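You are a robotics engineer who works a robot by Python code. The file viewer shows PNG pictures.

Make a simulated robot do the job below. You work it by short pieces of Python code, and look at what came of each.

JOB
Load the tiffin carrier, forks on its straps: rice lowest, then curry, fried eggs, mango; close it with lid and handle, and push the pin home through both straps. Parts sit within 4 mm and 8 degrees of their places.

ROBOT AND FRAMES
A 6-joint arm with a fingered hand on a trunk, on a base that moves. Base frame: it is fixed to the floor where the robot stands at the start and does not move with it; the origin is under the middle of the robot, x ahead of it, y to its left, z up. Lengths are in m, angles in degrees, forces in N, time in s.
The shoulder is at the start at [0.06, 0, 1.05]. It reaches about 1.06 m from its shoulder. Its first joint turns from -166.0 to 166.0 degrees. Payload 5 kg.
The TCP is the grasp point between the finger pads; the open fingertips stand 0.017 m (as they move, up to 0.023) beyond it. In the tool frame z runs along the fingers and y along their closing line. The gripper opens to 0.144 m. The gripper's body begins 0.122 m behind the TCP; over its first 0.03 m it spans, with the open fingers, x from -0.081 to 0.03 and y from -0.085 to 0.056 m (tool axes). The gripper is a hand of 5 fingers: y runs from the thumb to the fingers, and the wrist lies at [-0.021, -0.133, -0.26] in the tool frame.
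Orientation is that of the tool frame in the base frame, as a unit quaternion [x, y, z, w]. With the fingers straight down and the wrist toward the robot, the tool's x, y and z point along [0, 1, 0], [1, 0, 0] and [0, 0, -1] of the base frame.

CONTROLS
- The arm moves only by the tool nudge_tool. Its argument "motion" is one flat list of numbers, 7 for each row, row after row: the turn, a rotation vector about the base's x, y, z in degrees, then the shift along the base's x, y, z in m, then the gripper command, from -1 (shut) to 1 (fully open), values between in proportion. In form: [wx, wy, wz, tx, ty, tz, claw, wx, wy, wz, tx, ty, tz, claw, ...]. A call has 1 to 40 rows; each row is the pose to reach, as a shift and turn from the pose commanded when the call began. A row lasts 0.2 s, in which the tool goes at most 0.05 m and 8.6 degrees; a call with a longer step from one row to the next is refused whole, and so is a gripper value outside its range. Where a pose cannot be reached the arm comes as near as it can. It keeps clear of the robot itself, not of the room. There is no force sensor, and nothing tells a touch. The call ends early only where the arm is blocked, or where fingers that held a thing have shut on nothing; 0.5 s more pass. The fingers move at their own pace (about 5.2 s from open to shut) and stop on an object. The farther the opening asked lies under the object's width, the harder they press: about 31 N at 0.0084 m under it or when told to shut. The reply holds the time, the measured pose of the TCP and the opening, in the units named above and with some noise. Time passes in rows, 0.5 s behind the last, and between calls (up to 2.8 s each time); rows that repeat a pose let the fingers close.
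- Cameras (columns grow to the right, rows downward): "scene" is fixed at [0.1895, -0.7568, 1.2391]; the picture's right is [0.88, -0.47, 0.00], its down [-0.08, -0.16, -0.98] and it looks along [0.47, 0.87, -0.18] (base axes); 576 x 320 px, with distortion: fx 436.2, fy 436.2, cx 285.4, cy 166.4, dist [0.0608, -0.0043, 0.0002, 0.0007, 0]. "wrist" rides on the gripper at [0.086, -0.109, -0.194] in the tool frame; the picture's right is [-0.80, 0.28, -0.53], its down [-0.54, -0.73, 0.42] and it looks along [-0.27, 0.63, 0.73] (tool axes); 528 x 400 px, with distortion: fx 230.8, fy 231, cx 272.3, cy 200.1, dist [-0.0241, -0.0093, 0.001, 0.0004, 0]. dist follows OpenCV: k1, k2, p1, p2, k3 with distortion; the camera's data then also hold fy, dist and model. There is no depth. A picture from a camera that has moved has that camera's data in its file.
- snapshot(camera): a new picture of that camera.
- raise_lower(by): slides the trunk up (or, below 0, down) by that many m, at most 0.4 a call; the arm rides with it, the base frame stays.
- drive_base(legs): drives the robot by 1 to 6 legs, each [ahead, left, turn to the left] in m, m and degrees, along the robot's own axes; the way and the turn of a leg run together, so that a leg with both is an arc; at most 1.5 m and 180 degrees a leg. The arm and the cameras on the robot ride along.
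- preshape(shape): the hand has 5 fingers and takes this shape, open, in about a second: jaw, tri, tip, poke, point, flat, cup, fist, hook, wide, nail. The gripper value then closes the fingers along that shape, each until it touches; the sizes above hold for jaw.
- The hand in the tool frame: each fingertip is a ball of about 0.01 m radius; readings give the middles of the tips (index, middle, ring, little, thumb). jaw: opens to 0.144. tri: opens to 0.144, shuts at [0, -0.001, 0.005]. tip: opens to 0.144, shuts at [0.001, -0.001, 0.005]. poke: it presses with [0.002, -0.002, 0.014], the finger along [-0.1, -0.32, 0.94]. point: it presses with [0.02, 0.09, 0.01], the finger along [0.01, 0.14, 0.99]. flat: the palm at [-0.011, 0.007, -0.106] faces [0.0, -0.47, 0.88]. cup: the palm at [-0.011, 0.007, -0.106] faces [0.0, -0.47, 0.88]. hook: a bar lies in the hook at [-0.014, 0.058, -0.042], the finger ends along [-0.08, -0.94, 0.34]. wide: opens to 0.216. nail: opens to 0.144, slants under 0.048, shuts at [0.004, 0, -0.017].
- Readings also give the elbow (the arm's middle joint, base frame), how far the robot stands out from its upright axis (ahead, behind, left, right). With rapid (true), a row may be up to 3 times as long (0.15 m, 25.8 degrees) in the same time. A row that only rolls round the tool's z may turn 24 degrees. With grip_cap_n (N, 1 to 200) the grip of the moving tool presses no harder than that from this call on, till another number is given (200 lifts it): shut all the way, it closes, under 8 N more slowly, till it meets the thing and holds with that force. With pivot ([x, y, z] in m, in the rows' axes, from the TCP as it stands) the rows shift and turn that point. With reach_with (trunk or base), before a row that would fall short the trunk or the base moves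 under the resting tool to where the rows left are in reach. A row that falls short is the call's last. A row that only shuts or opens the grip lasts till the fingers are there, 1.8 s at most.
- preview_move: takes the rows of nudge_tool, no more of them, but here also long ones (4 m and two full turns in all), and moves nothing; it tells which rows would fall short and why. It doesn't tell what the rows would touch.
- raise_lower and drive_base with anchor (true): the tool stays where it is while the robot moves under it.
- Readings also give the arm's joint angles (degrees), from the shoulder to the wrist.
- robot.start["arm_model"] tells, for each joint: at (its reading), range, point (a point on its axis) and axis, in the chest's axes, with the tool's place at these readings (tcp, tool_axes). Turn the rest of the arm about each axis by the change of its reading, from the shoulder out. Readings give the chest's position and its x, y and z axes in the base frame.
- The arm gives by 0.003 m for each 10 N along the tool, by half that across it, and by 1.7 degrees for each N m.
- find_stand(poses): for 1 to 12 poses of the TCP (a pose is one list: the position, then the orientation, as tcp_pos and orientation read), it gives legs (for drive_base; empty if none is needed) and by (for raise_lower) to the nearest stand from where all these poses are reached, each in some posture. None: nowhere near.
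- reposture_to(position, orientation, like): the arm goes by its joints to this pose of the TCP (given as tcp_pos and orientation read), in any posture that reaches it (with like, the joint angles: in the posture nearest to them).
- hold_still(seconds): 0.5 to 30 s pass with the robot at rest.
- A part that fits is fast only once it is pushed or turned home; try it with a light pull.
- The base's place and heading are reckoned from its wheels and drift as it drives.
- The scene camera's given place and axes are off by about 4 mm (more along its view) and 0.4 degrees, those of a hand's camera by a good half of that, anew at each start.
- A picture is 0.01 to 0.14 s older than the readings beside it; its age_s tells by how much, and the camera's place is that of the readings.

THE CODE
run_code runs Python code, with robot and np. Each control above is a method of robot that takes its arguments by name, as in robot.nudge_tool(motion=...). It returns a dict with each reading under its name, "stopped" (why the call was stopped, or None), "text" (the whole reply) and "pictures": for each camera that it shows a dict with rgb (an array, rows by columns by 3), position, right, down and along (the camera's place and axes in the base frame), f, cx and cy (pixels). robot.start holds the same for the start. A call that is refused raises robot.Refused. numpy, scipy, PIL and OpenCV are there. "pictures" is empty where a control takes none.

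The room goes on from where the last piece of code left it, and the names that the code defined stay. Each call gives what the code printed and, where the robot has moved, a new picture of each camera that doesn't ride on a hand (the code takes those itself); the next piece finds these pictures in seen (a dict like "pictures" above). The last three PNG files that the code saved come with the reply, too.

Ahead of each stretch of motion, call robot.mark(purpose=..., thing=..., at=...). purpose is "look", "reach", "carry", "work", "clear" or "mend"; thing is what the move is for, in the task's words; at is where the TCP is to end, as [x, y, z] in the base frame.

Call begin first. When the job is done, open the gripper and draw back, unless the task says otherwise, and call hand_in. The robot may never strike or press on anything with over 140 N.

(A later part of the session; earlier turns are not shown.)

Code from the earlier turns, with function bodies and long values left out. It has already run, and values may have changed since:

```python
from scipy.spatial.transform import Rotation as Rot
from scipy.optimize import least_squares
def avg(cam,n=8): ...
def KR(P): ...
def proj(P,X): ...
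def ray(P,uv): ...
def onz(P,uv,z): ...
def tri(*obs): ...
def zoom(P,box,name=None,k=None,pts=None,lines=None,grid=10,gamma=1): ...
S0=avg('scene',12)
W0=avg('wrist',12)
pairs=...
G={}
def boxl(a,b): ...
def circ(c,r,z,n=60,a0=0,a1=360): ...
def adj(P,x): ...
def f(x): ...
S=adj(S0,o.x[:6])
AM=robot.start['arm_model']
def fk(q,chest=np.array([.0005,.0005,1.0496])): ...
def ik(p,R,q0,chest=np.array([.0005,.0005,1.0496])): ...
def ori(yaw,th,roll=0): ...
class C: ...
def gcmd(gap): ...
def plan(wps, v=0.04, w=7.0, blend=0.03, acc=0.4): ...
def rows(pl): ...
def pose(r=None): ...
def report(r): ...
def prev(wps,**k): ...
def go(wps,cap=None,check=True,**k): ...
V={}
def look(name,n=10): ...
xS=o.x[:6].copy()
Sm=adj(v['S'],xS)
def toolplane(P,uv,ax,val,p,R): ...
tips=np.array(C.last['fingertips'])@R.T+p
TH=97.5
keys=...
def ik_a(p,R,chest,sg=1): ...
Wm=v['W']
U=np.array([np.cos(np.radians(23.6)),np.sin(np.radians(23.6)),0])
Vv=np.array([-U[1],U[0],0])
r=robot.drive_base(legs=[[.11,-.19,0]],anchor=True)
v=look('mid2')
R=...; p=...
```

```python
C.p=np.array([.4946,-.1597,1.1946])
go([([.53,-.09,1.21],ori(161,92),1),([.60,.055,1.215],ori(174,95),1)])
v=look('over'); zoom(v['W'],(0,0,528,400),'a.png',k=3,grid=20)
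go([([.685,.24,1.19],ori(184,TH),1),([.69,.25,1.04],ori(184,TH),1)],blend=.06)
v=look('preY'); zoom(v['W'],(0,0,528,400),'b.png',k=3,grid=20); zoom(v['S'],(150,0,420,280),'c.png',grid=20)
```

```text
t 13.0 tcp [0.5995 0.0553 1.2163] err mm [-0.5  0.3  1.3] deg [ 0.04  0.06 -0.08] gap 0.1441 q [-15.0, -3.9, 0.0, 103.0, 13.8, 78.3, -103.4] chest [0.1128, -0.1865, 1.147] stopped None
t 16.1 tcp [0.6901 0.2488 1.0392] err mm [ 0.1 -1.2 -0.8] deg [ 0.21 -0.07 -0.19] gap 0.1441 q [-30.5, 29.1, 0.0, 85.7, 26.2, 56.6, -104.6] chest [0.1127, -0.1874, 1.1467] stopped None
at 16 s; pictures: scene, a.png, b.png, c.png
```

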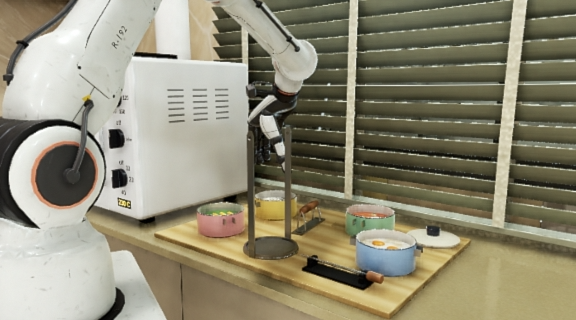

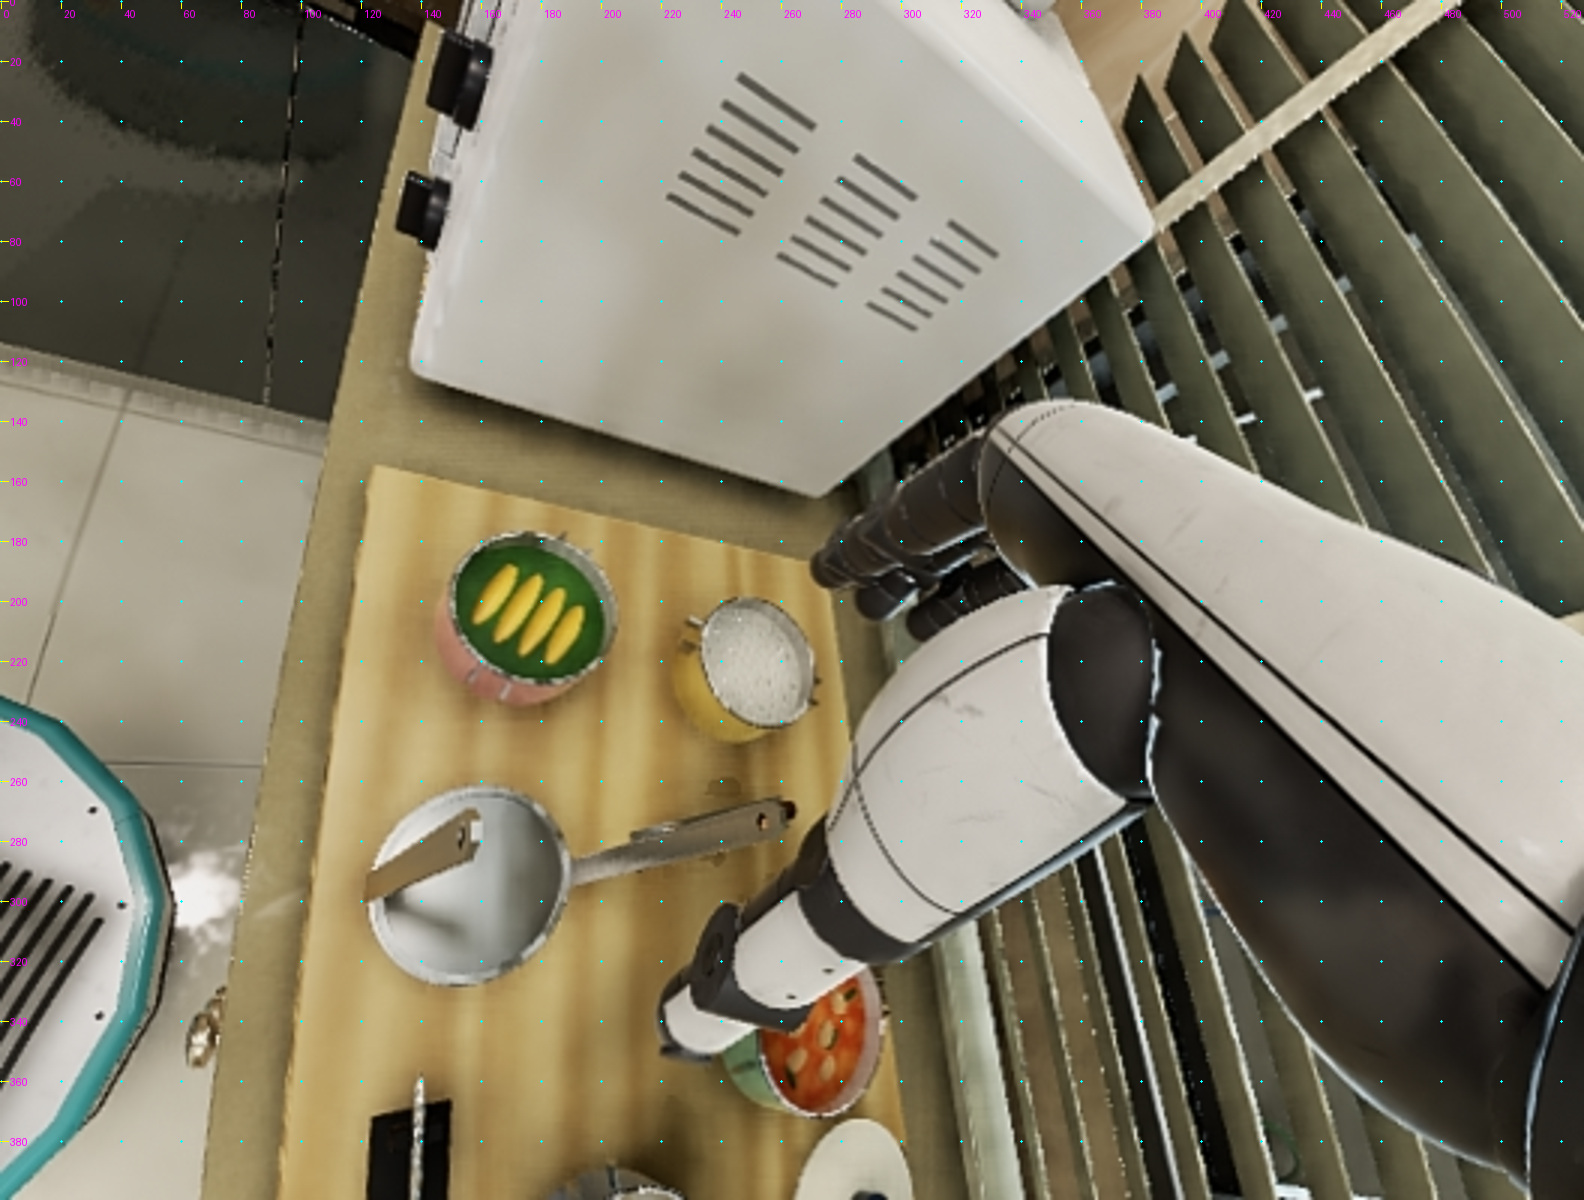

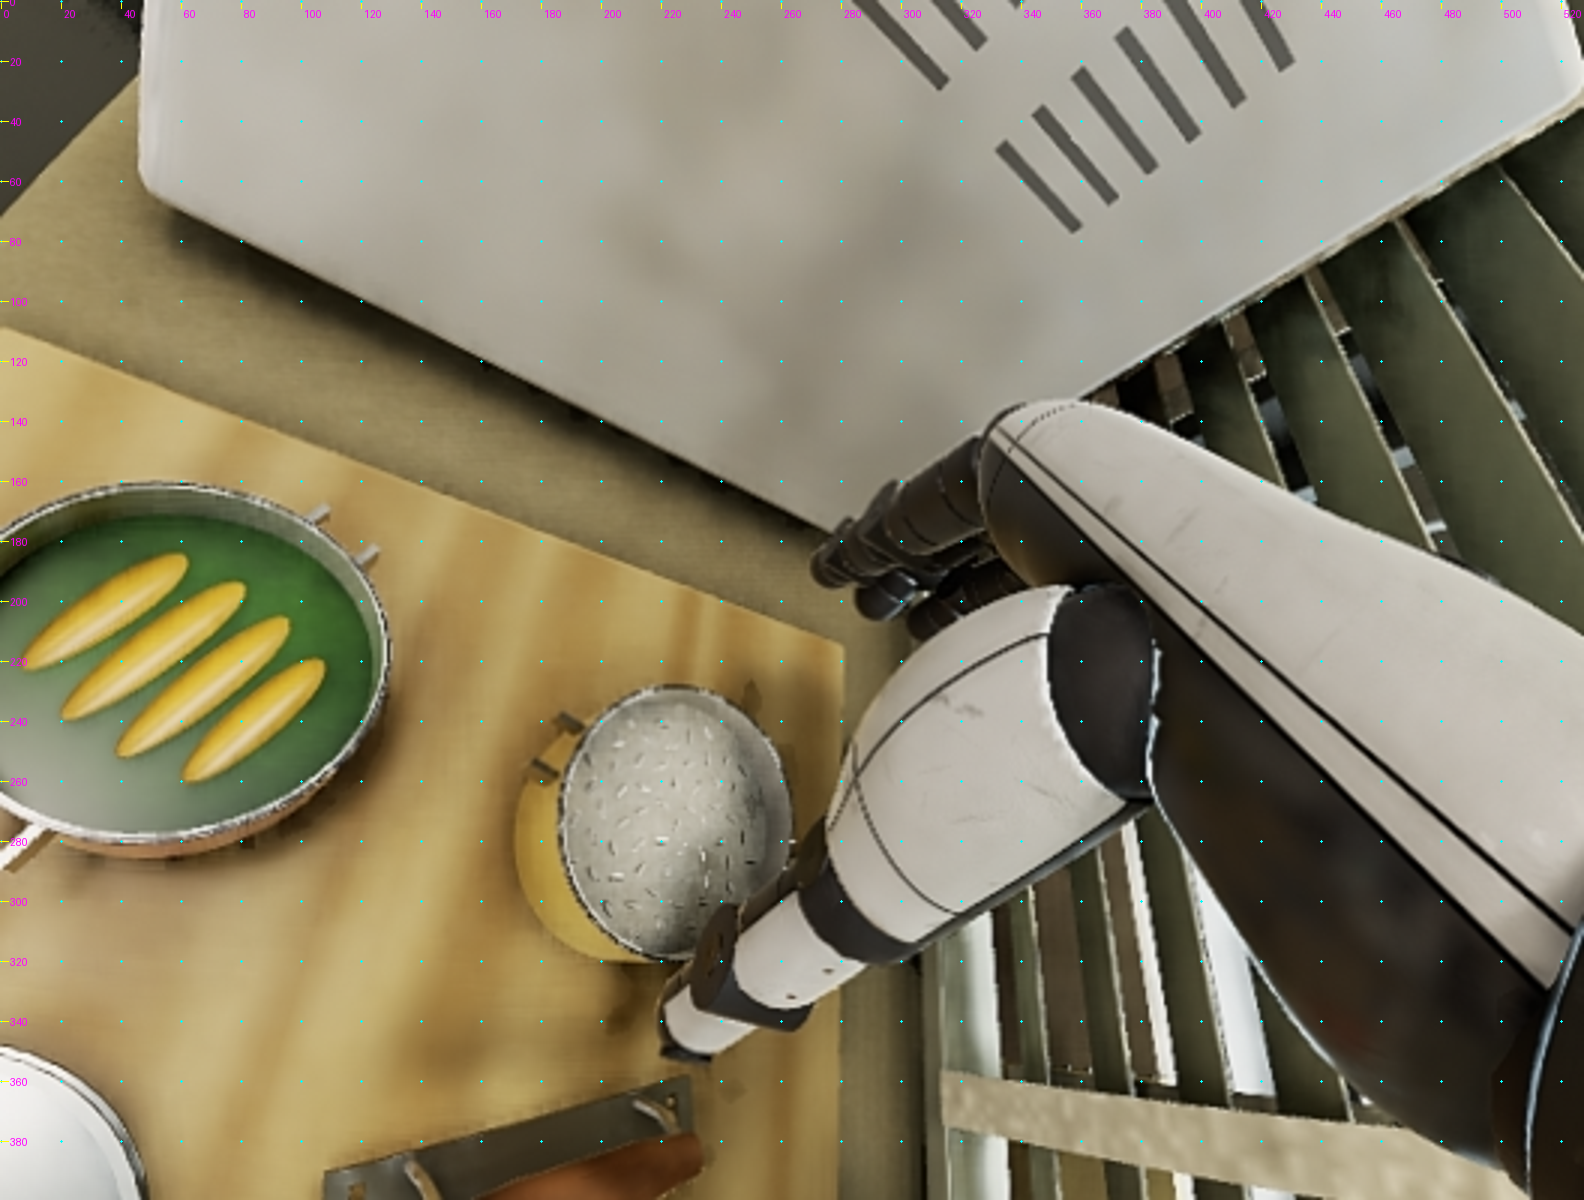

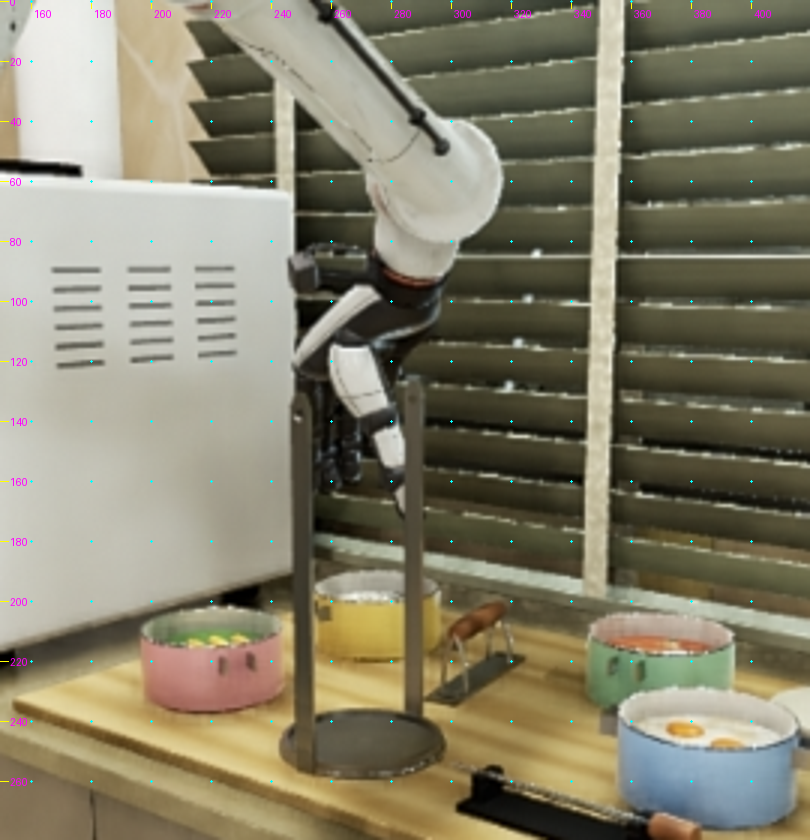

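```python
zoom(V['over']['W'],(110,250,280,385),'a.png'); zoom(V['over']['W'],(115,145,285,255),'b.png'); zoom(V['preY']['W'],(160,205,295,335),'c.png')
```

```text
at 16 s; pictures: a.png, b.png, c.png
```

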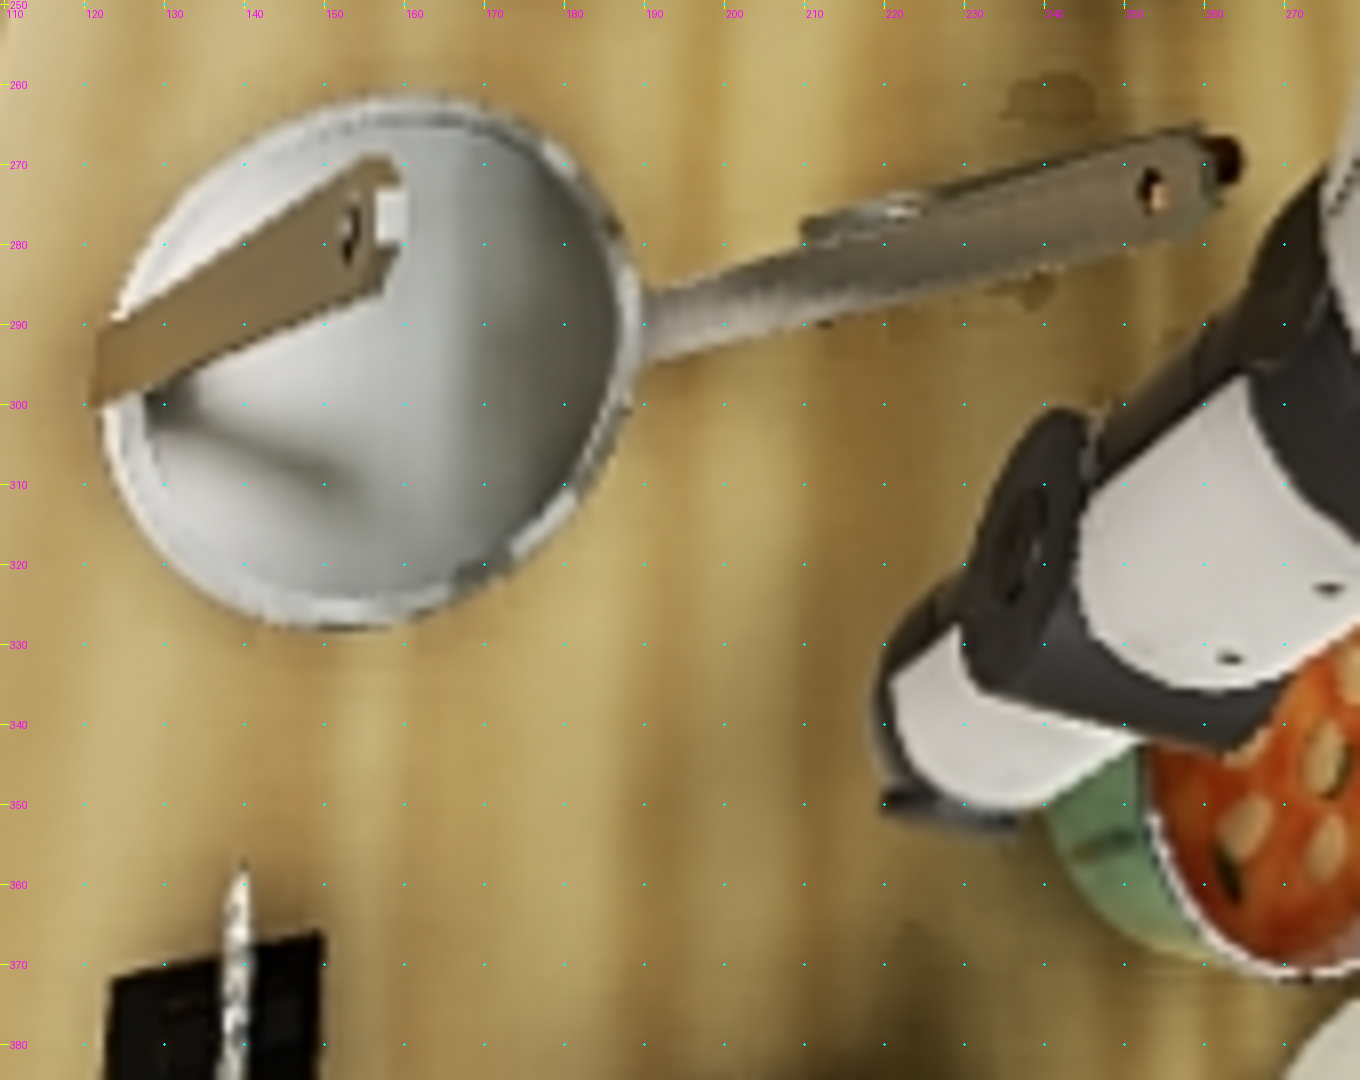

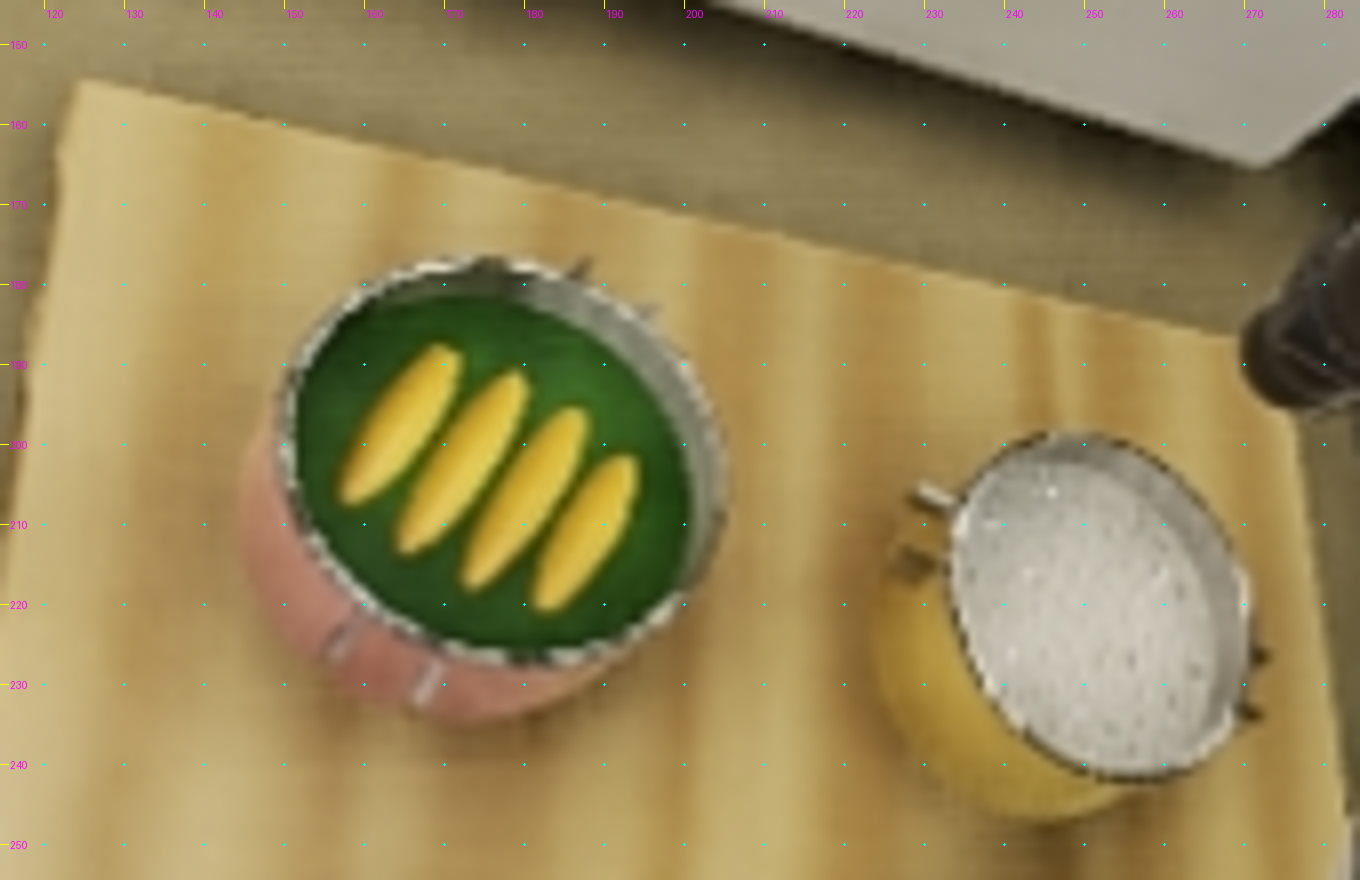

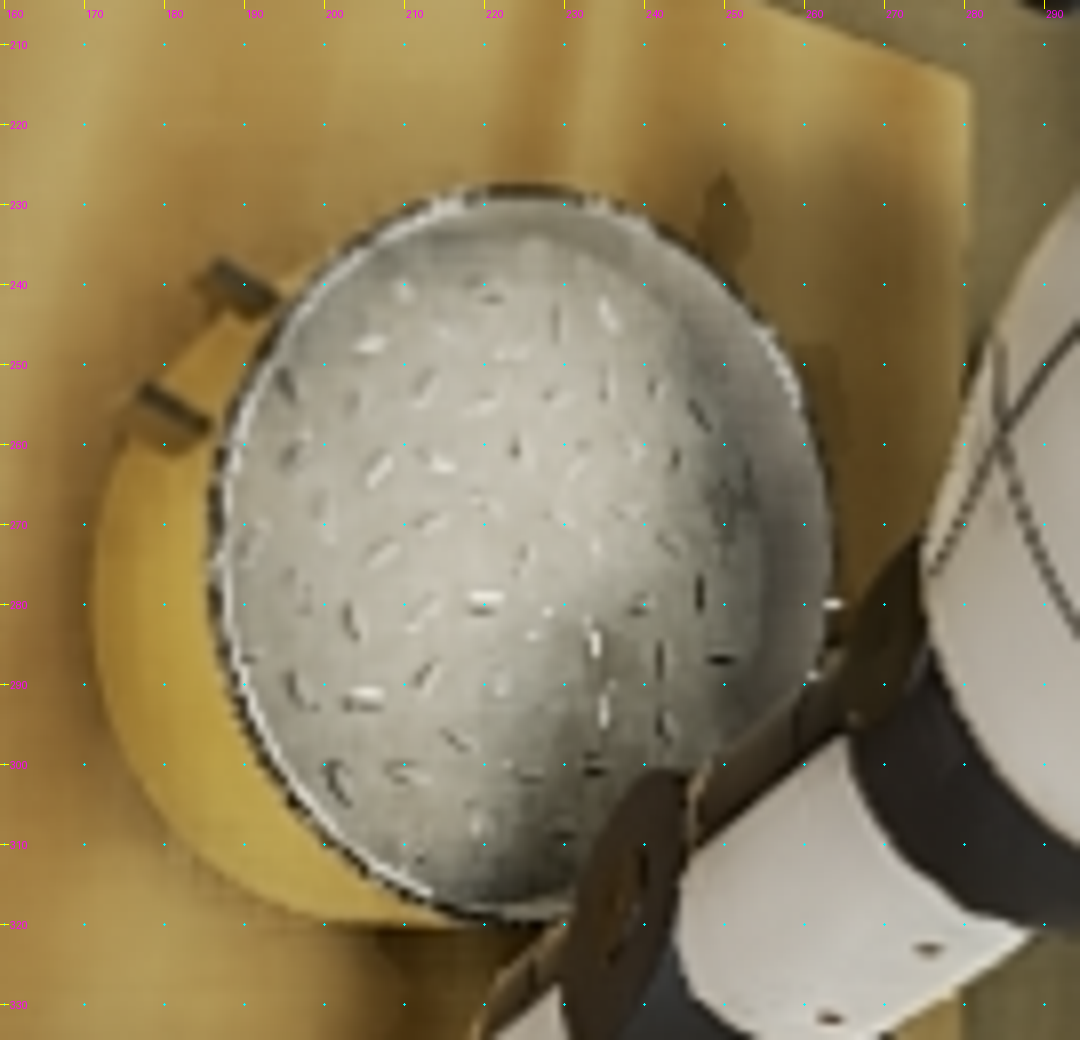

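```python
zoom(V['mid2']['W'],(145,105,315,265),'a.png'); zoom(V['preY']['W'],(90,340,250,400),'b.png'); zoom(V['preY']['W'],(0,150,150,300),'c.png')
```

```text
at 16 s; pictures: a.png, b.png, c.png
```

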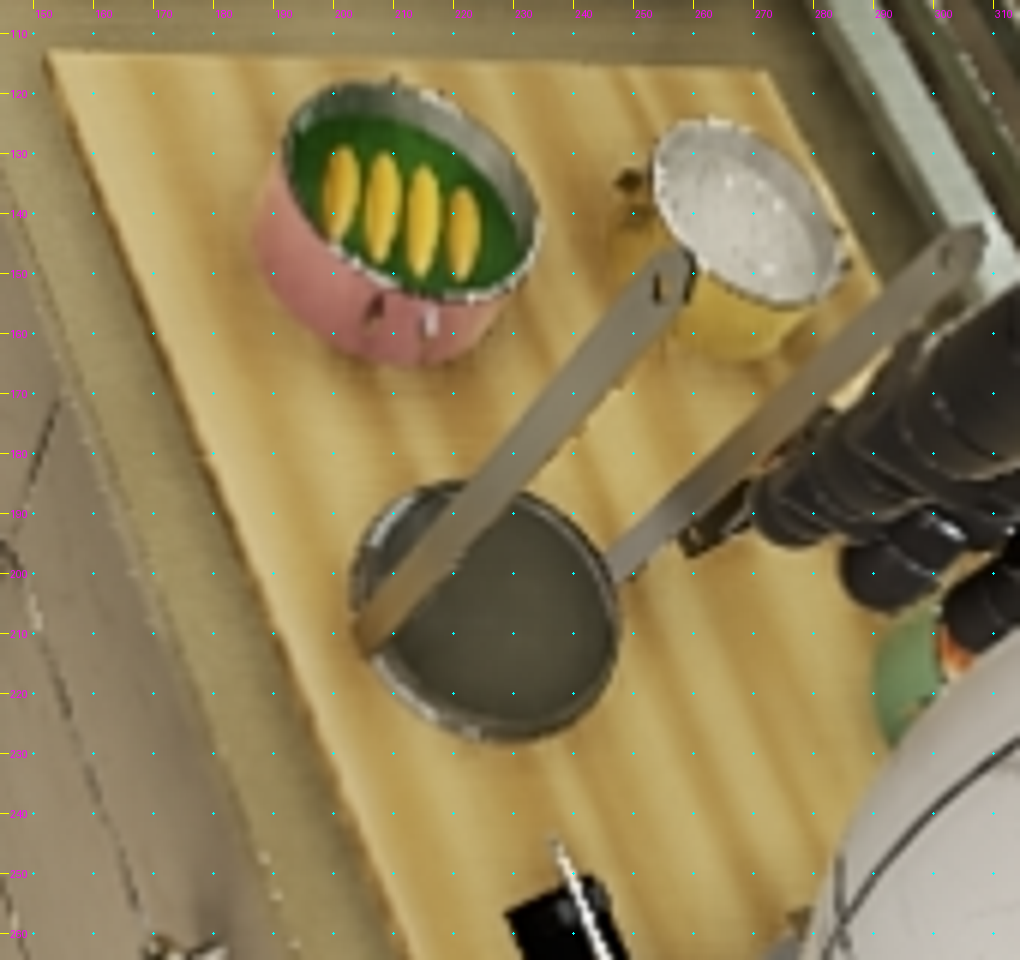

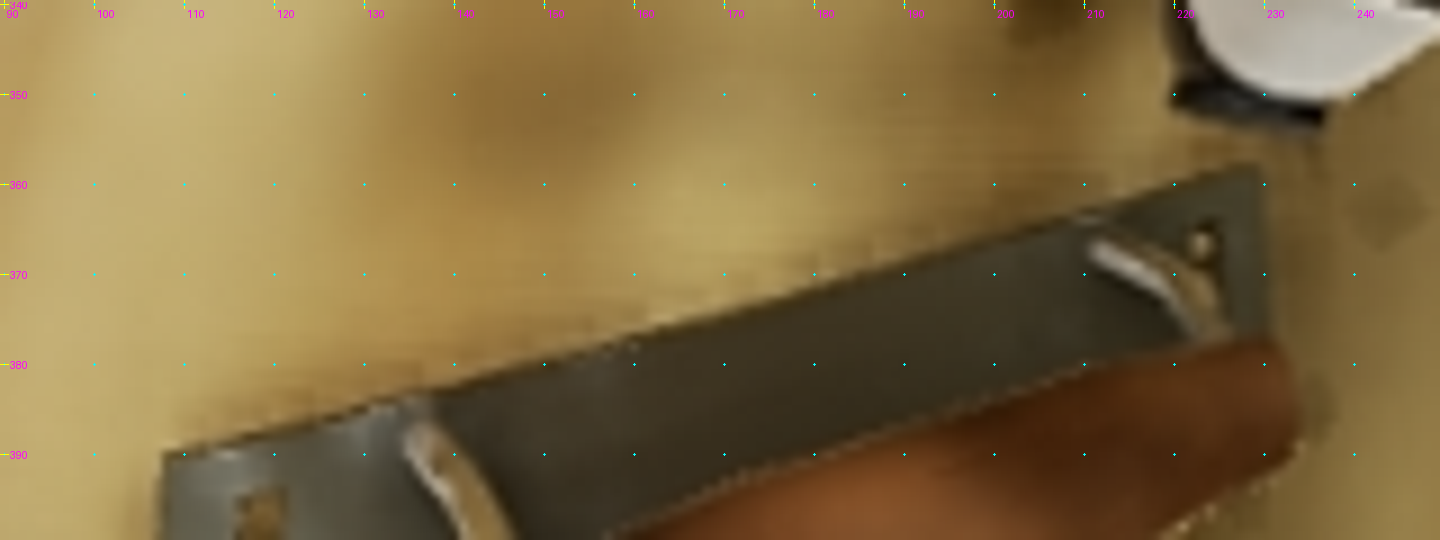

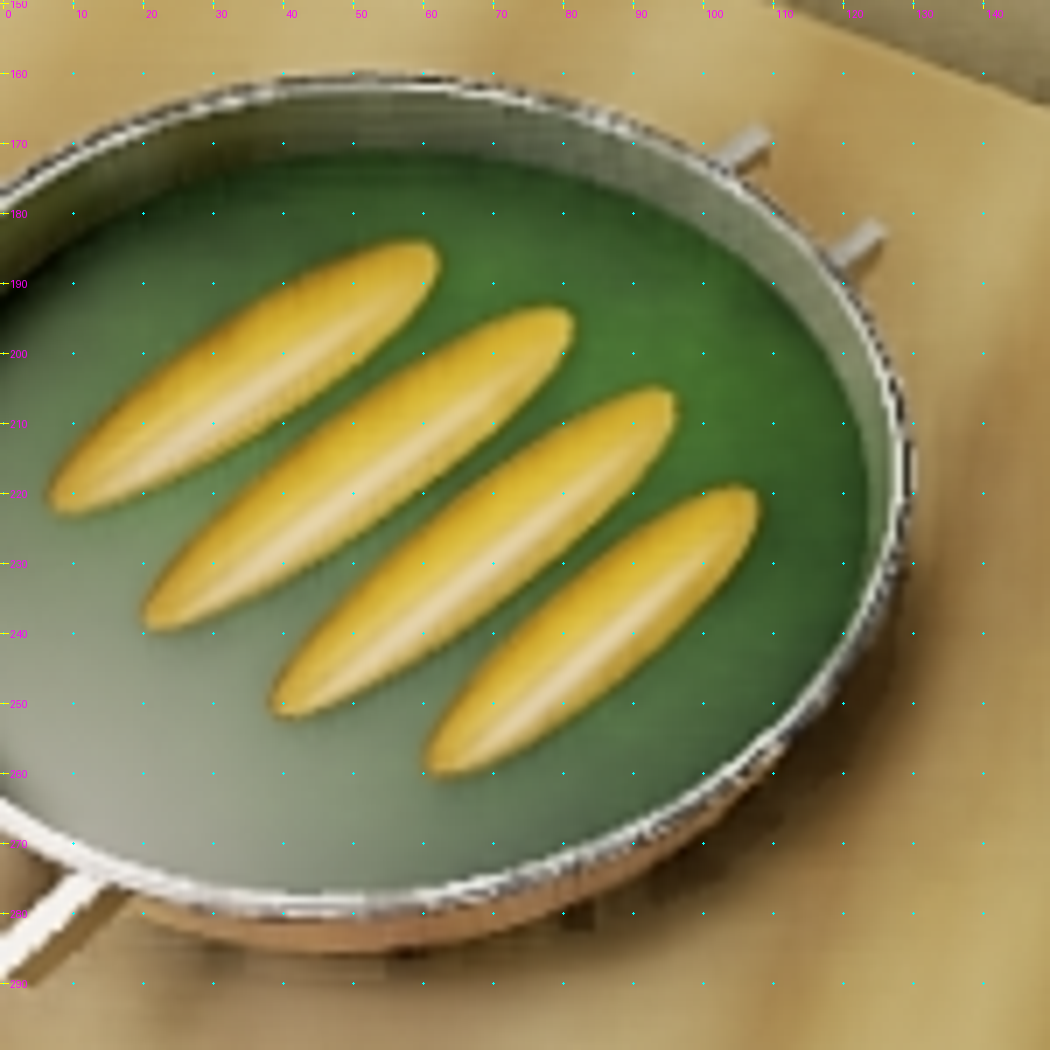

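```python
from scipy.ndimage import map_coordinates, label
def samp(P,uv,order=1):
    a=P.get('rgbf',P['rgb'].astype(float)); return np.stack([map_coordinates(a[...,c],[uv[...,1],uv[...,0]],order=order,mode='constant') for c in range(3)],-1)
def ortho(P,c,e1,e2,h1,h2,res=.0005,order=3):
    a=np.arange(-h1,h1+1e-9,res); b=np.arange(-h2,h2+1e-9,res)
    X=np.array(c)+a[None,:,None]*np.array(e1)+b[:,None,None]*np.array(e2)
    return samp(P,proj(P,X),order),X
Z=np.array([0,0,1.])
RAW={'scene':S0}; RAW.update({k:V[k]['W'] for k in V})
OB={}
def ob(n,**k): OB.setdefault(n,{}).update({a:np.array(b,float) for a,b in k.items()})
for k in('holeN','holeF','topN','topF','boardNR','boardFR','pintip','knobtop','yolk','restNL','restNR','handleNR','handleFR','handleNL'): ob(k,scene=pairs[k][0],start=pairs[k][1])
ob('holeN',mid=(254,150.5),mid2=(255.3,152.3),over=(153.8,278.2))
ob('holeF',mid=(302.2,146),mid2=(303,147.6),over=(254,273.2))
ob('topN',mid=(258,146.2),mid2=(259.2,147.8),over=(158.3,276.5))
ob('topF',mid=(306.8,142.5),mid2=(307.6,144),over=(261.3,271.7))
ob('pintip',mid2=(236.8,244),over=(139.9,357.5))
ob('restNL',mid2=(228.5,256.6),over=(123.3,371.8))
ob('boardNL',mid2=(152.6,113),over=(124.2,154.2),scene=(153.8,233.6))
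ob('boardFL',mid=(271.7,115.6),mid2=(272.2,116.3),preY=(280.8,214.8),start=(4.5,5.5))
ob('handleNR',mid=(259.3,196.4),mid2=(259.8,197.6))
ob('handleNL',over=(209.6,276.7),preY=(107.5,389.8))
def blob(P,c,e1,e2,h1,h2,fn):
    c=np.array(c,float)
    for it in range(3):
        im,X=ortho(P,c,e1,e2,h1,h2,order=1); m=fn(im); lb,n=label(m)
        if n==0: return None
        cs=[X[lb==i].mean(0) for i in range(1,n+1)]; i=int(np.argmin([np.linalg.norm(x-c) for x in cs])); c=cs[i]
    uv=proj(P,X[lb==i+1])
    if uv.min()<2: return None
    return proj(P,c)
mg={'over':[(164.5,197.5),(172.3,202),(180,207),(187.8,211)],'preY':[(34,203),(51,216),(67,228),(84,240)],'mid2':[(201.5,136.5),(208.3,139),(215,141.5),(221.7,143.5)],'mid':[(201,135.7),(208,138),(214.7,140.7),(221.3,142.5)]}
for vn,l in mg.items():
    for i,uv in enumerate(l):
        b=blob(RAW[vn],onz(RAW[vn],uv,.937),[1,0,0],[0,1,0],.012,.035,lambda im:(im[...,0]-im[...,1]>2)&(im[...,0]-im[...,2]>60)); ob('mango%d'%i,**{vn:b})
X,r=tri((RAW['over'],(297,109.5)),(RAW['preY'],(345,62))); print(X,r,X@Vv)
X2,r=tri((RAW['over'],(234,71.5)),(S,(176,121))); print(X2,r,X2@Vv)
X3,r=tri((RAW['over'],(258.5,33)),(S,(174.5,89.3))); print(X3,r,X3@Vv)
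for i in range(3):
    for j in (0,2,4):
        c=X2+(X-X2)*i/2+(X3-X2)*j/4
        for vn in ('scene','mid','mid2','over','preY'):
            P=RAW[vn] if vn!='scene' else adj(V['mid']['S'],xS)
            if proj(P,c)[1]<5: continue
            b=blob(P,c,U,Z,.042,.011,lambda im:im.mean(-1)<(np.median(im.mean(-1))+np.percentile(im.mean(-1),3))/2)
            if b is not None: ob('vent%d%d'%(i,j),**{vn:b})
for n,d in OB.items():
    if len(d)>1:
        X,r=tri(*[(RAW[k],uv) for k,uv in d.items()]); G[n]=X; print(n,X,dict(zip(d,[tuple(map(float,x)) for x in r])))
```

```text
[0.6256 0.4148 1.1527] [array([-0.4, -0.1]), array([0.8, 0.3])] 0.1296803852939986
[0.4778 0.3766 1.1494] [array([-0.5, -1.2]), array([0.8, 0.3])] 0.15384377358534188
[0.4779 0.3784 1.2299] [array([-0.3, -1.2]), array([0.6, 0.4])] 0.15541639224757858
holeN [0.5203 0.0066 1.1457] {'scene': (-1.2, 0.0), 'start': (2.0, 1.3), 'mid': (1.9, 1.0), 'mid2': (-0.1, -0.4), 'over': (-0.4, -2.3)}
holeF [0.6265 0.0525 1.1464] {'scene': (-1.5, 0.5), 'start': (2.1, 1.6), 'mid': (1.6, 0.8), 'mid2': (0.4, -0.7), 'over': (-0.5, -1.7)}
topN [0.5206 0.0065 1.1592] {'scene': (-1.4, 0.5), 'start': (3.1, 2.7), 'mid': (2.4, 0.3), 'mid2': (0.6, -1.0), 'over': (-1.4, -2.3)}
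topF [0.6261 0.0513 1.1609] {'scene': (-1.6, 1.4), 'start': (3.0, 1.5), 'mid': (2.1, 0.1), 'mid2': (0.9, -1.4), 'over': (-1.8, -1.2)}
boardNR [ 0.625  -0.2813  0.8983] {'scene': (-0.4, 0.2), 'start': (0.2, -0.2)}
boardFR [ 1.0097 -0.1149  0.8997] {'scene': (-0.6, 0.6), 'start': (0.5, -0.3)}
pintip [ 0.5892 -0.07    0.9248] {'scene': (-1.7, 0.1), 'start': (1.6, 1.1), 'mid2': (0.6, -0.4), 'over': (1.2, -0.6)}
knobtop [ 0.9201 -0.0859  0.9327] {'scene': (-1.1, 1.0), 'start': (0.9, -0.6)}
yolk [ 0.7376 -0.1196  0.9384] {'scene': (-1.1, 0.8), 'start': (0.8, -0.6)}
restNL [ 0.577  -0.0942  0.9084] {'scene': (-2.0, 0.2), 'start': (1.7, 1.3), 'mid2': (1.3, -0.6), 'over': (1.0, -0.7)}
restNR [ 0.6333 -0.2076  0.9042] {'scene': (-0.7, 0.4), 'start': (0.5, -0.4)}
handleNR [0.6726 0.0721 0.9073] {'scene': (-1.8, 0.7), 'start': (1.1, 1.0), 'mid': (1.2, 0.3), 'mid2': (0.3, -0.8)}
handleFR [0.7929 0.152  0.9057] {'scene': (-0.6, 0.4), 'start': (0.7, -0.4)}
handleNL [0.6593 0.0934 0.9086] {'scene': (-1.4, 0.0), 'start': (2.2, 0.9), 'over': (1.3, -0.7), 'preY': (-0.9, -0.5)}
boardNL [0.3839 0.2558 0.9034] {'mid2': (0.4, 0.5), 'over': (0.2, -0.0), 'scene': (-0.7, -0.2)}
boardFL [0.7533 0.4097 0.9134] {'mid': (1.2, 0.5), 'mid2': (0.2, -0.6), 'preY': (-1.2, -2.7), 'start': (1.0, 1.4)}
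mango0 [0.4987 0.1941 0.9355] {'over': (-0.3, -0.7), 'preY': (-0.2, -1.5), 'mid2': (0.2, -0.3), 'mid': (0.6, 1.3)}
mango1 [0.5146 0.1938 0.9373] {'over': (0.9, -0.1), 'preY': (-1.8, -3.9), 'mid2': (-0.4, 0.1), 'mid': (0.9, 1.3)}
mango2 [0.5331 0.1933 0.9364] {'over': (-0.5, -1.3), 'preY': (-0.9, -3.4), 'mid2': (0.4, 0.7), 'mid': (1.2, 1.3)}
mango3 [0.5481 0.194  0.9353] {'over': (0.7, -0.4), 'preY': (-2.6, -5.9), 'mid2': (0.1, 0.8), 'mid': (1.3, 1.4)}
vent00 [0.4776 0.3686 1.1548] {'scene': (-0.6, 0.3), 'mid': (1.6, 1.4), 'mid2': (0.1, -0.3), 'over': (-0.9, -1.3)}
vent02 [0.4826 0.3928 1.1876] {'scene': (-1.0, -0.5), 'over': (0.5, 1.7)}
vent04 [0.4792 0.3665 1.2339] {'scene': (0.5, 0.3), 'over': (-0.3, -1.1)}
vent10 [0.5484 0.3957 1.1558] {'scene': (-0.4, 0.3), 'mid': (1.3, 1.2), 'mid2': (0.0, -0.4), 'over': (-0.7, -1.0)}
vent12 [0.536  0.3614 1.2004] {'scene': (-1.2, 1.6), 'mid': (8.4, 3.1), 'mid2': (-1.4, -2.5), 'over': (-5.3, -2.9)}
vent14 [0.5506 0.392  1.2347] {'scene': (0.3, 0.1), 'over': (-0.2, -0.5)}
vent20 [0.6249 0.4355 1.1516] {'scene': (-0.5, 1.6), 'mid': (1.5, 1.5), 'mid2': (0.5, 0.1), 'over': (0.2, -0.8), 'preY': (0.2, -5.2)}
vent22 [0.6148 0.4041 1.1968] {'scene': (0.1, 2.9), 'mid': (3.2, 0.6), 'mid2': (2.3, -0.9), 'over': (-0.4, -1.0), 'preY': (-5.5, -8.3)}
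vent24 [0.6208 0.4184 1.2355] {'scene': (0.3, 0.1), 'over': (-0.2, -0.4)}
at 16 s; pictures: none, as the robot has not moved
```

```python
MT=np.array([.0862,-.1086,-.1936]); MR=np.array([[-.7961,.2836,-.5346],[-.5428,-.7253,.4235],[-.2677,.6273,.7314]]); u_,_,vt=np.linalg.svd(MR); MR=u_@vt
PAR={'mount':np.zeros(6),'scene':np.zeros(6),'old':np.zeros(6)}
SIG={'mount':np.r_[[np.radians(.3)]*3,[.002]*3],'scene':np.r_[[np.radians(.5)]*3,[.006]*3],'old':np.r_[np.radians([.05,.05,.3]),.004,.004,.0005]}
def camtool(P):
    R=KR(P)[1].T@MR; return P['position']-R@MT,R
def cam(vn,PAR_=None):
    Pm=PAR_ or PAR
    if vn=='scene': return adj(S0,Pm['scene'])
    if vn.startswith('S:'): return adj(V[vn[2:]]['S'],Pm['scene'])
    P=V[vn]['W']; p,R=camtool(P); m=Pm['mount']
    Q=adj(P,np.r_[R@m[:3],R@m[3:]]+Pm.get('n_'+vn,np.zeros(6)))
    if vn in('start','mid'):
        o_=Pm['old']; Q=adj(Q,np.r_[o_[:3],o_[3:]+np.cross(o_[:3],Q['position']-[.1,-.1,1])])
    return Q
def solve(res,keys,loss='soft_l1',cov=False):
    sz=[len(PAR[k]) for k in keys]; ix=np.r_[0,np.cumsum(sz)]
    def un(x): d=dict(PAR); d.update({k:x[ix[i]:ix[i+1]] for i,k in enumerate(keys)}); return d
    def f(x):
        d=un(x); r=res(d)
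        if loss: r=np.sign(r)*np.sqrt(2*2.25*(np.sqrt(1+r*r/2.25)-1))
        return np.r_[r,np.concatenate([[0]]+[d[k]/SIG[k] for k in keys if k in SIG])]
    o=least_squares(f,np.concatenate([PAR[k] for k in keys]),x_scale=.002,max_nfev=25,ftol=1e-5)
    PAR.update(un(o.x))
    if cov:
        sd=np.sqrt(np.diag(np.linalg.pinv(o.jac.T@o.jac))); return {k:sd[ix[i]:ix[i+1]] for i,k in enumerate(keys)}
def ptres(d,cams=None):
    r=[]
    for vn in sorted({k for n in OB for k in OB[n]}):
        P=cams[vn] if cams else cam(vn,d); ns=[n for n in OB if vn in OB[n]]
        r.append(((proj(P,np.array([d[n] for n in ns]))-np.array([OB[n][vn] for n in ns]))/.4).ravel())
    return np.concatenate(r)
for n in('vent02','vent12','vent22'): OB.pop(n)
for n in OB: PAR[n]=G[n].copy()
def addnoise():
    for vn in V: PAR.setdefault('n_'+vn,np.zeros(6)); SIG['n_'+vn]=np.r_[[np.radians(.06)]*3,[.0005]*3]
addnoise()
K_=['mount','scene','old']+list(OB)+['n_'+k for k in V]
solve(ptres,K_)
for n in OB:
    for vn in list(OB[n]):
        P=cam(vn if vn!='scene' else 'S:mid')
        if n.startswith('vent'): OB[n][vn]=blob(P,PAR[n],U,Z,.038,.011,lambda im:im.mean(-1)<(np.median(im.mean(-1))+np.percentile(im.mean(-1),3))/2)
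        if n.startswith('mango'): OB[n][vn]=blob(P,PAR[n],[1,0,0],[0,1,0],.01,.035,lambda im:(im[...,0]-im[...,1]>2)&(im[...,0]>110))
sd=solve(ptres,K_,cov=True)
def showcal(sd):
    for k in sd:
        if k in SIG and len(PAR[k])==6: print(k,np.degrees(PAR[k][:3]).round(2),(PAR[k][3:]*1e3).round(1),'+-',np.degrees(sd[k][:3]).round(2),(sd[k][3:]*1e3).round(1))
showcal(sd)
for n in OB: print(n,PAR[n],(sd[n]*1e3).round(1),{vn:tuple(map(float,(proj(cam(vn),PAR[n])-uv).round(1))) for vn,uv in OB[n].items()})
for vn in V: print(vn,camtool(V[vn]['W'])[0],V[vn]['cp'],pose(V[vn]['r'])[0],np.degrees(Rot.from_matrix(camtool(V[vn]['W'])[1]@V[vn]['cR'].T).as_rotvec()))
```

```text
mount [ 0.15 -0.33  0.29] [-1.5  0.7 -0.1] +- [0.08 0.1  0.13] [1.2 0.9 1.9]
scene [-0.37  0.34 -0.23] [-0.2 -0.2  2.6] +- [0.15 0.14 0.15] [2.8 2.8 3.2]
old [ 0.01  0.01 -0.18] [ 2.4 -0.8  0.1] +- [0.05 0.05 0.1 ] [1.  1.2 0.4]
n_start [ 0.02  0.02 -0.01] [-0.1 -0.   0. ] +- [0.06 0.06 0.06] [0.5 0.5 0.5]
n_mid [-0. -0.  0.] [ 0.1 -0.   0.1] +- [0.05 0.06 0.06] [0.5 0.5 0.5]
n_mid2 [ 0.02 -0.01 -0.02] [ 0.1 -0.2  0.1] +- [0.05 0.05 0.05] [0.5 0.5 0.4]
n_over [-0.   -0.03 -0.01] [-0.   0.2 -0.2] +- [0.05 0.05 0.05] [0.4 0.4 0.4]
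n_preY [-0.01 -0.    0.02] [-0.1 -0.1 -0.1] +- [0.06 0.06 0.06] [0.5 0.5 0.5]
holeN [0.5256 0.0054 1.142 ] [1.2 1.  2.1] {'scene': (0.1, -0.4), 'start': (-0.4, -0.3), 'mid': (-0.0, 0.5), 'mid2': (-0.4, 0.6), 'over': (0.2, 0.0)}
holeF [0.634  0.0519 1.1419] [1.5 1.2 2.2] {'scene': (0.1, -0.0), 'start': (-0.1, -0.3), 'mid': (-0.0, 0.3), 'mid2': (0.0, 0.2), 'over': (-0.1, -0.1)}
topN [0.5262 0.0059 1.1555] [1.2 1.  2.1] {'scene': (-0.2, 0.0), 'start': (0.3, 0.7), 'mid': (0.6, -0.4), 'mid2': (0.3, -0.1), 'over': (-0.2, -0.4)}
topF [0.6349 0.0523 1.155 ] [1.6 1.3 2.2] {'scene': (0.2, 1.4), 'start': (0.4, -0.2), 'mid': (0.2, -0.3), 'mid2': (0.3, -0.3), 'over': (-1.0, -0.1)}
boardNR [ 0.6231 -0.2886  0.8979] [2.  1.7 2.8] {'scene': (0.3, -0.2), 'start': (-0.5, 0.3)}
boardFR [ 1.006  -0.1257  0.8975] [3.8 2.4 3.1] {'scene': (0.1, -0.2), 'start': (-0.3, 0.2)}
pintip [ 0.5939 -0.0729  0.9196] [1.4 1.1 2.5] {'scene': (-0.2, -0.0), 'start': (-0.1, -0.1), 'mid2': (-0.4, 0.0), 'over': (0.3, 0.3)}
knobtop [ 0.9181 -0.0961  0.9306] [3.2 2.2 2.9] {'scene': (-0.1, 0.1), 'start': (0.2, -0.2)}
yolk [ 0.7369 -0.128   0.9366] [2.2 1.7 2.7] {'scene': (-0.1, 0.1), 'start': (0.2, -0.1)}
restNL [ 0.5816 -0.0973  0.9034] [1.4 1.1 2.5] {'scene': (-0.4, 0.1), 'start': (0.1, 0.2), 'mid2': (0.3, -0.2), 'over': (0.1, 0.1)}
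restNR [ 0.6322 -0.2153  0.9034] [1.9 1.6 2.7] {'scene': (0.1, -0.1), 'start': (-0.1, 0.1)}
handleNR [0.6793 0.0685 0.9022] [1.9 1.7 2.8] {'scene': (0.1, -0.0), 'start': (0.1, -0.2), 'mid': (-0.2, 0.1), 'mid2': (-0.2, -0.1)}
handleFR [0.7941 0.1427 0.9017] [2.7 2.5 3. ] {'scene': (0.3, -0.2), 'start': (-0.2, 0.2)}
handleNL [0.6653 0.0921 0.9011] [1.4 1.1 2.4] {'scene': (-0.2, 0.1), 'start': (0.1, -0.0), 'over': (0.1, -0.1), 'preY': (0.0, 0.1)}
boardNL [0.3888 0.2594 0.8956] [1.2 1.8 2.7] {'mid2': (-0.3, 0.2), 'over': (0.2, 0.0), 'scene': (0.0, -0.1)}
boardFL [0.7711 0.4202 0.8983] [3.4 4.8 4.9] {'mid': (0.2, 0.1), 'mid2': (0.2, 0.0), 'preY': (-0.1, -0.2), 'start': (-0.0, 0.1)}
mango0 [0.5029 0.1938 0.9325] [1.2 1.1 2.5] {'over': (-0.5, 0.4), 'preY': (0.1, 0.5), 'mid2': (-0.1, -3.6), 'mid': (-0.3, -3.3)}
mango1 [0.5209 0.1926 0.9348] [1.2 1.1 2.5] {'over': (0.2, -0.1), 'preY': (-0.0, -0.1), 'mid2': (-0.0, 0.2), 'mid': (0.1, 0.2)}
mango2 [0.539  0.1915 0.9351] [1.2 1.1 2.5] {'over': (0.1, 0.1), 'preY': (-0.0, 0.0), 'mid2': (0.0, 0.1), 'mid': (-0.2, -0.2)}
mango3 [0.5567 0.1912 0.9344] [1.2 1.1 2.6] {'over': (0.1, -0.1), 'preY': (-0.1, -0.3), 'mid2': (0.2, 0.6), 'mid': (0.2, 0.2)}
vent00 [0.4854 0.376  1.1484] [1.5 2.8 2.4] {'scene': (-0.0, -0.0), 'mid': (-0.0, 0.1), 'mid2': (0.1, -0.1), 'over': (-0.0, -0.1)}
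vent04 [0.485  0.3757 1.228 ] [1.5 3.4 2.3] {'scene': (-0.0, -0.0), 'over': (0.0, 0.0)}
vent10 [0.5577 0.4049 1.1488] [1.7 3.4 2.5] {'scene': (0.2, -0.1), 'mid': (-0.3, -0.0), 'mid2': (-0.1, -0.1), 'over': (0.1, 0.1)}
vent14 [0.5587 0.4057 1.2281] [1.8 4.2 2.4] {'scene': (-0.2, -0.1), 'over': (0.1, 0.1)}
vent20 [0.6328 0.4388 1.1474] [1.6 2.9 2.2] {'scene': (-0.0, 0.2), 'mid': (-0.1, 0.1), 'mid2': (0.3, 0.0), 'over': (0.1, -0.0), 'preY': (-0.1, -0.1)}
vent24 [0.6323 0.437  1.2279] [2.3 5.  2.5] {'scene': (0.1, 0.0), 'over': (-0.0, -0.0)}
start [ 0.4215 -0.2932  1.1987] [ 0.4216 -0.2927  1.2001] [ 0.4216 -0.2927  1.2001] [-0.0242 -0.0345 -0.0172]
mid [ 0.4929 -0.161   1.1945] [ 0.495 -0.16   1.195] [ 0.4923 -0.1621  1.1941] [-0.1122 -0.067   0.0155]
mid2 [ 0.4941 -0.1594  1.1943] [ 0.495 -0.16   1.195] [ 0.4946 -0.1595  1.1946] [-0.1823 -0.0636 -0.142 ]
over [0.5993 0.0539 1.2137] [0.6   0.055 1.215] [0.5995 0.0553 1.2163] [-0.0359  0.1902 -0.1573]
preY [0.6909 0.2482 1.0378] [0.69 0.25 1.04] [0.6901 0.2488 1.0392] [ 0.0769  0.0966 -0.2268]
at 16 s; pictures: none, as the robot has not moved
```

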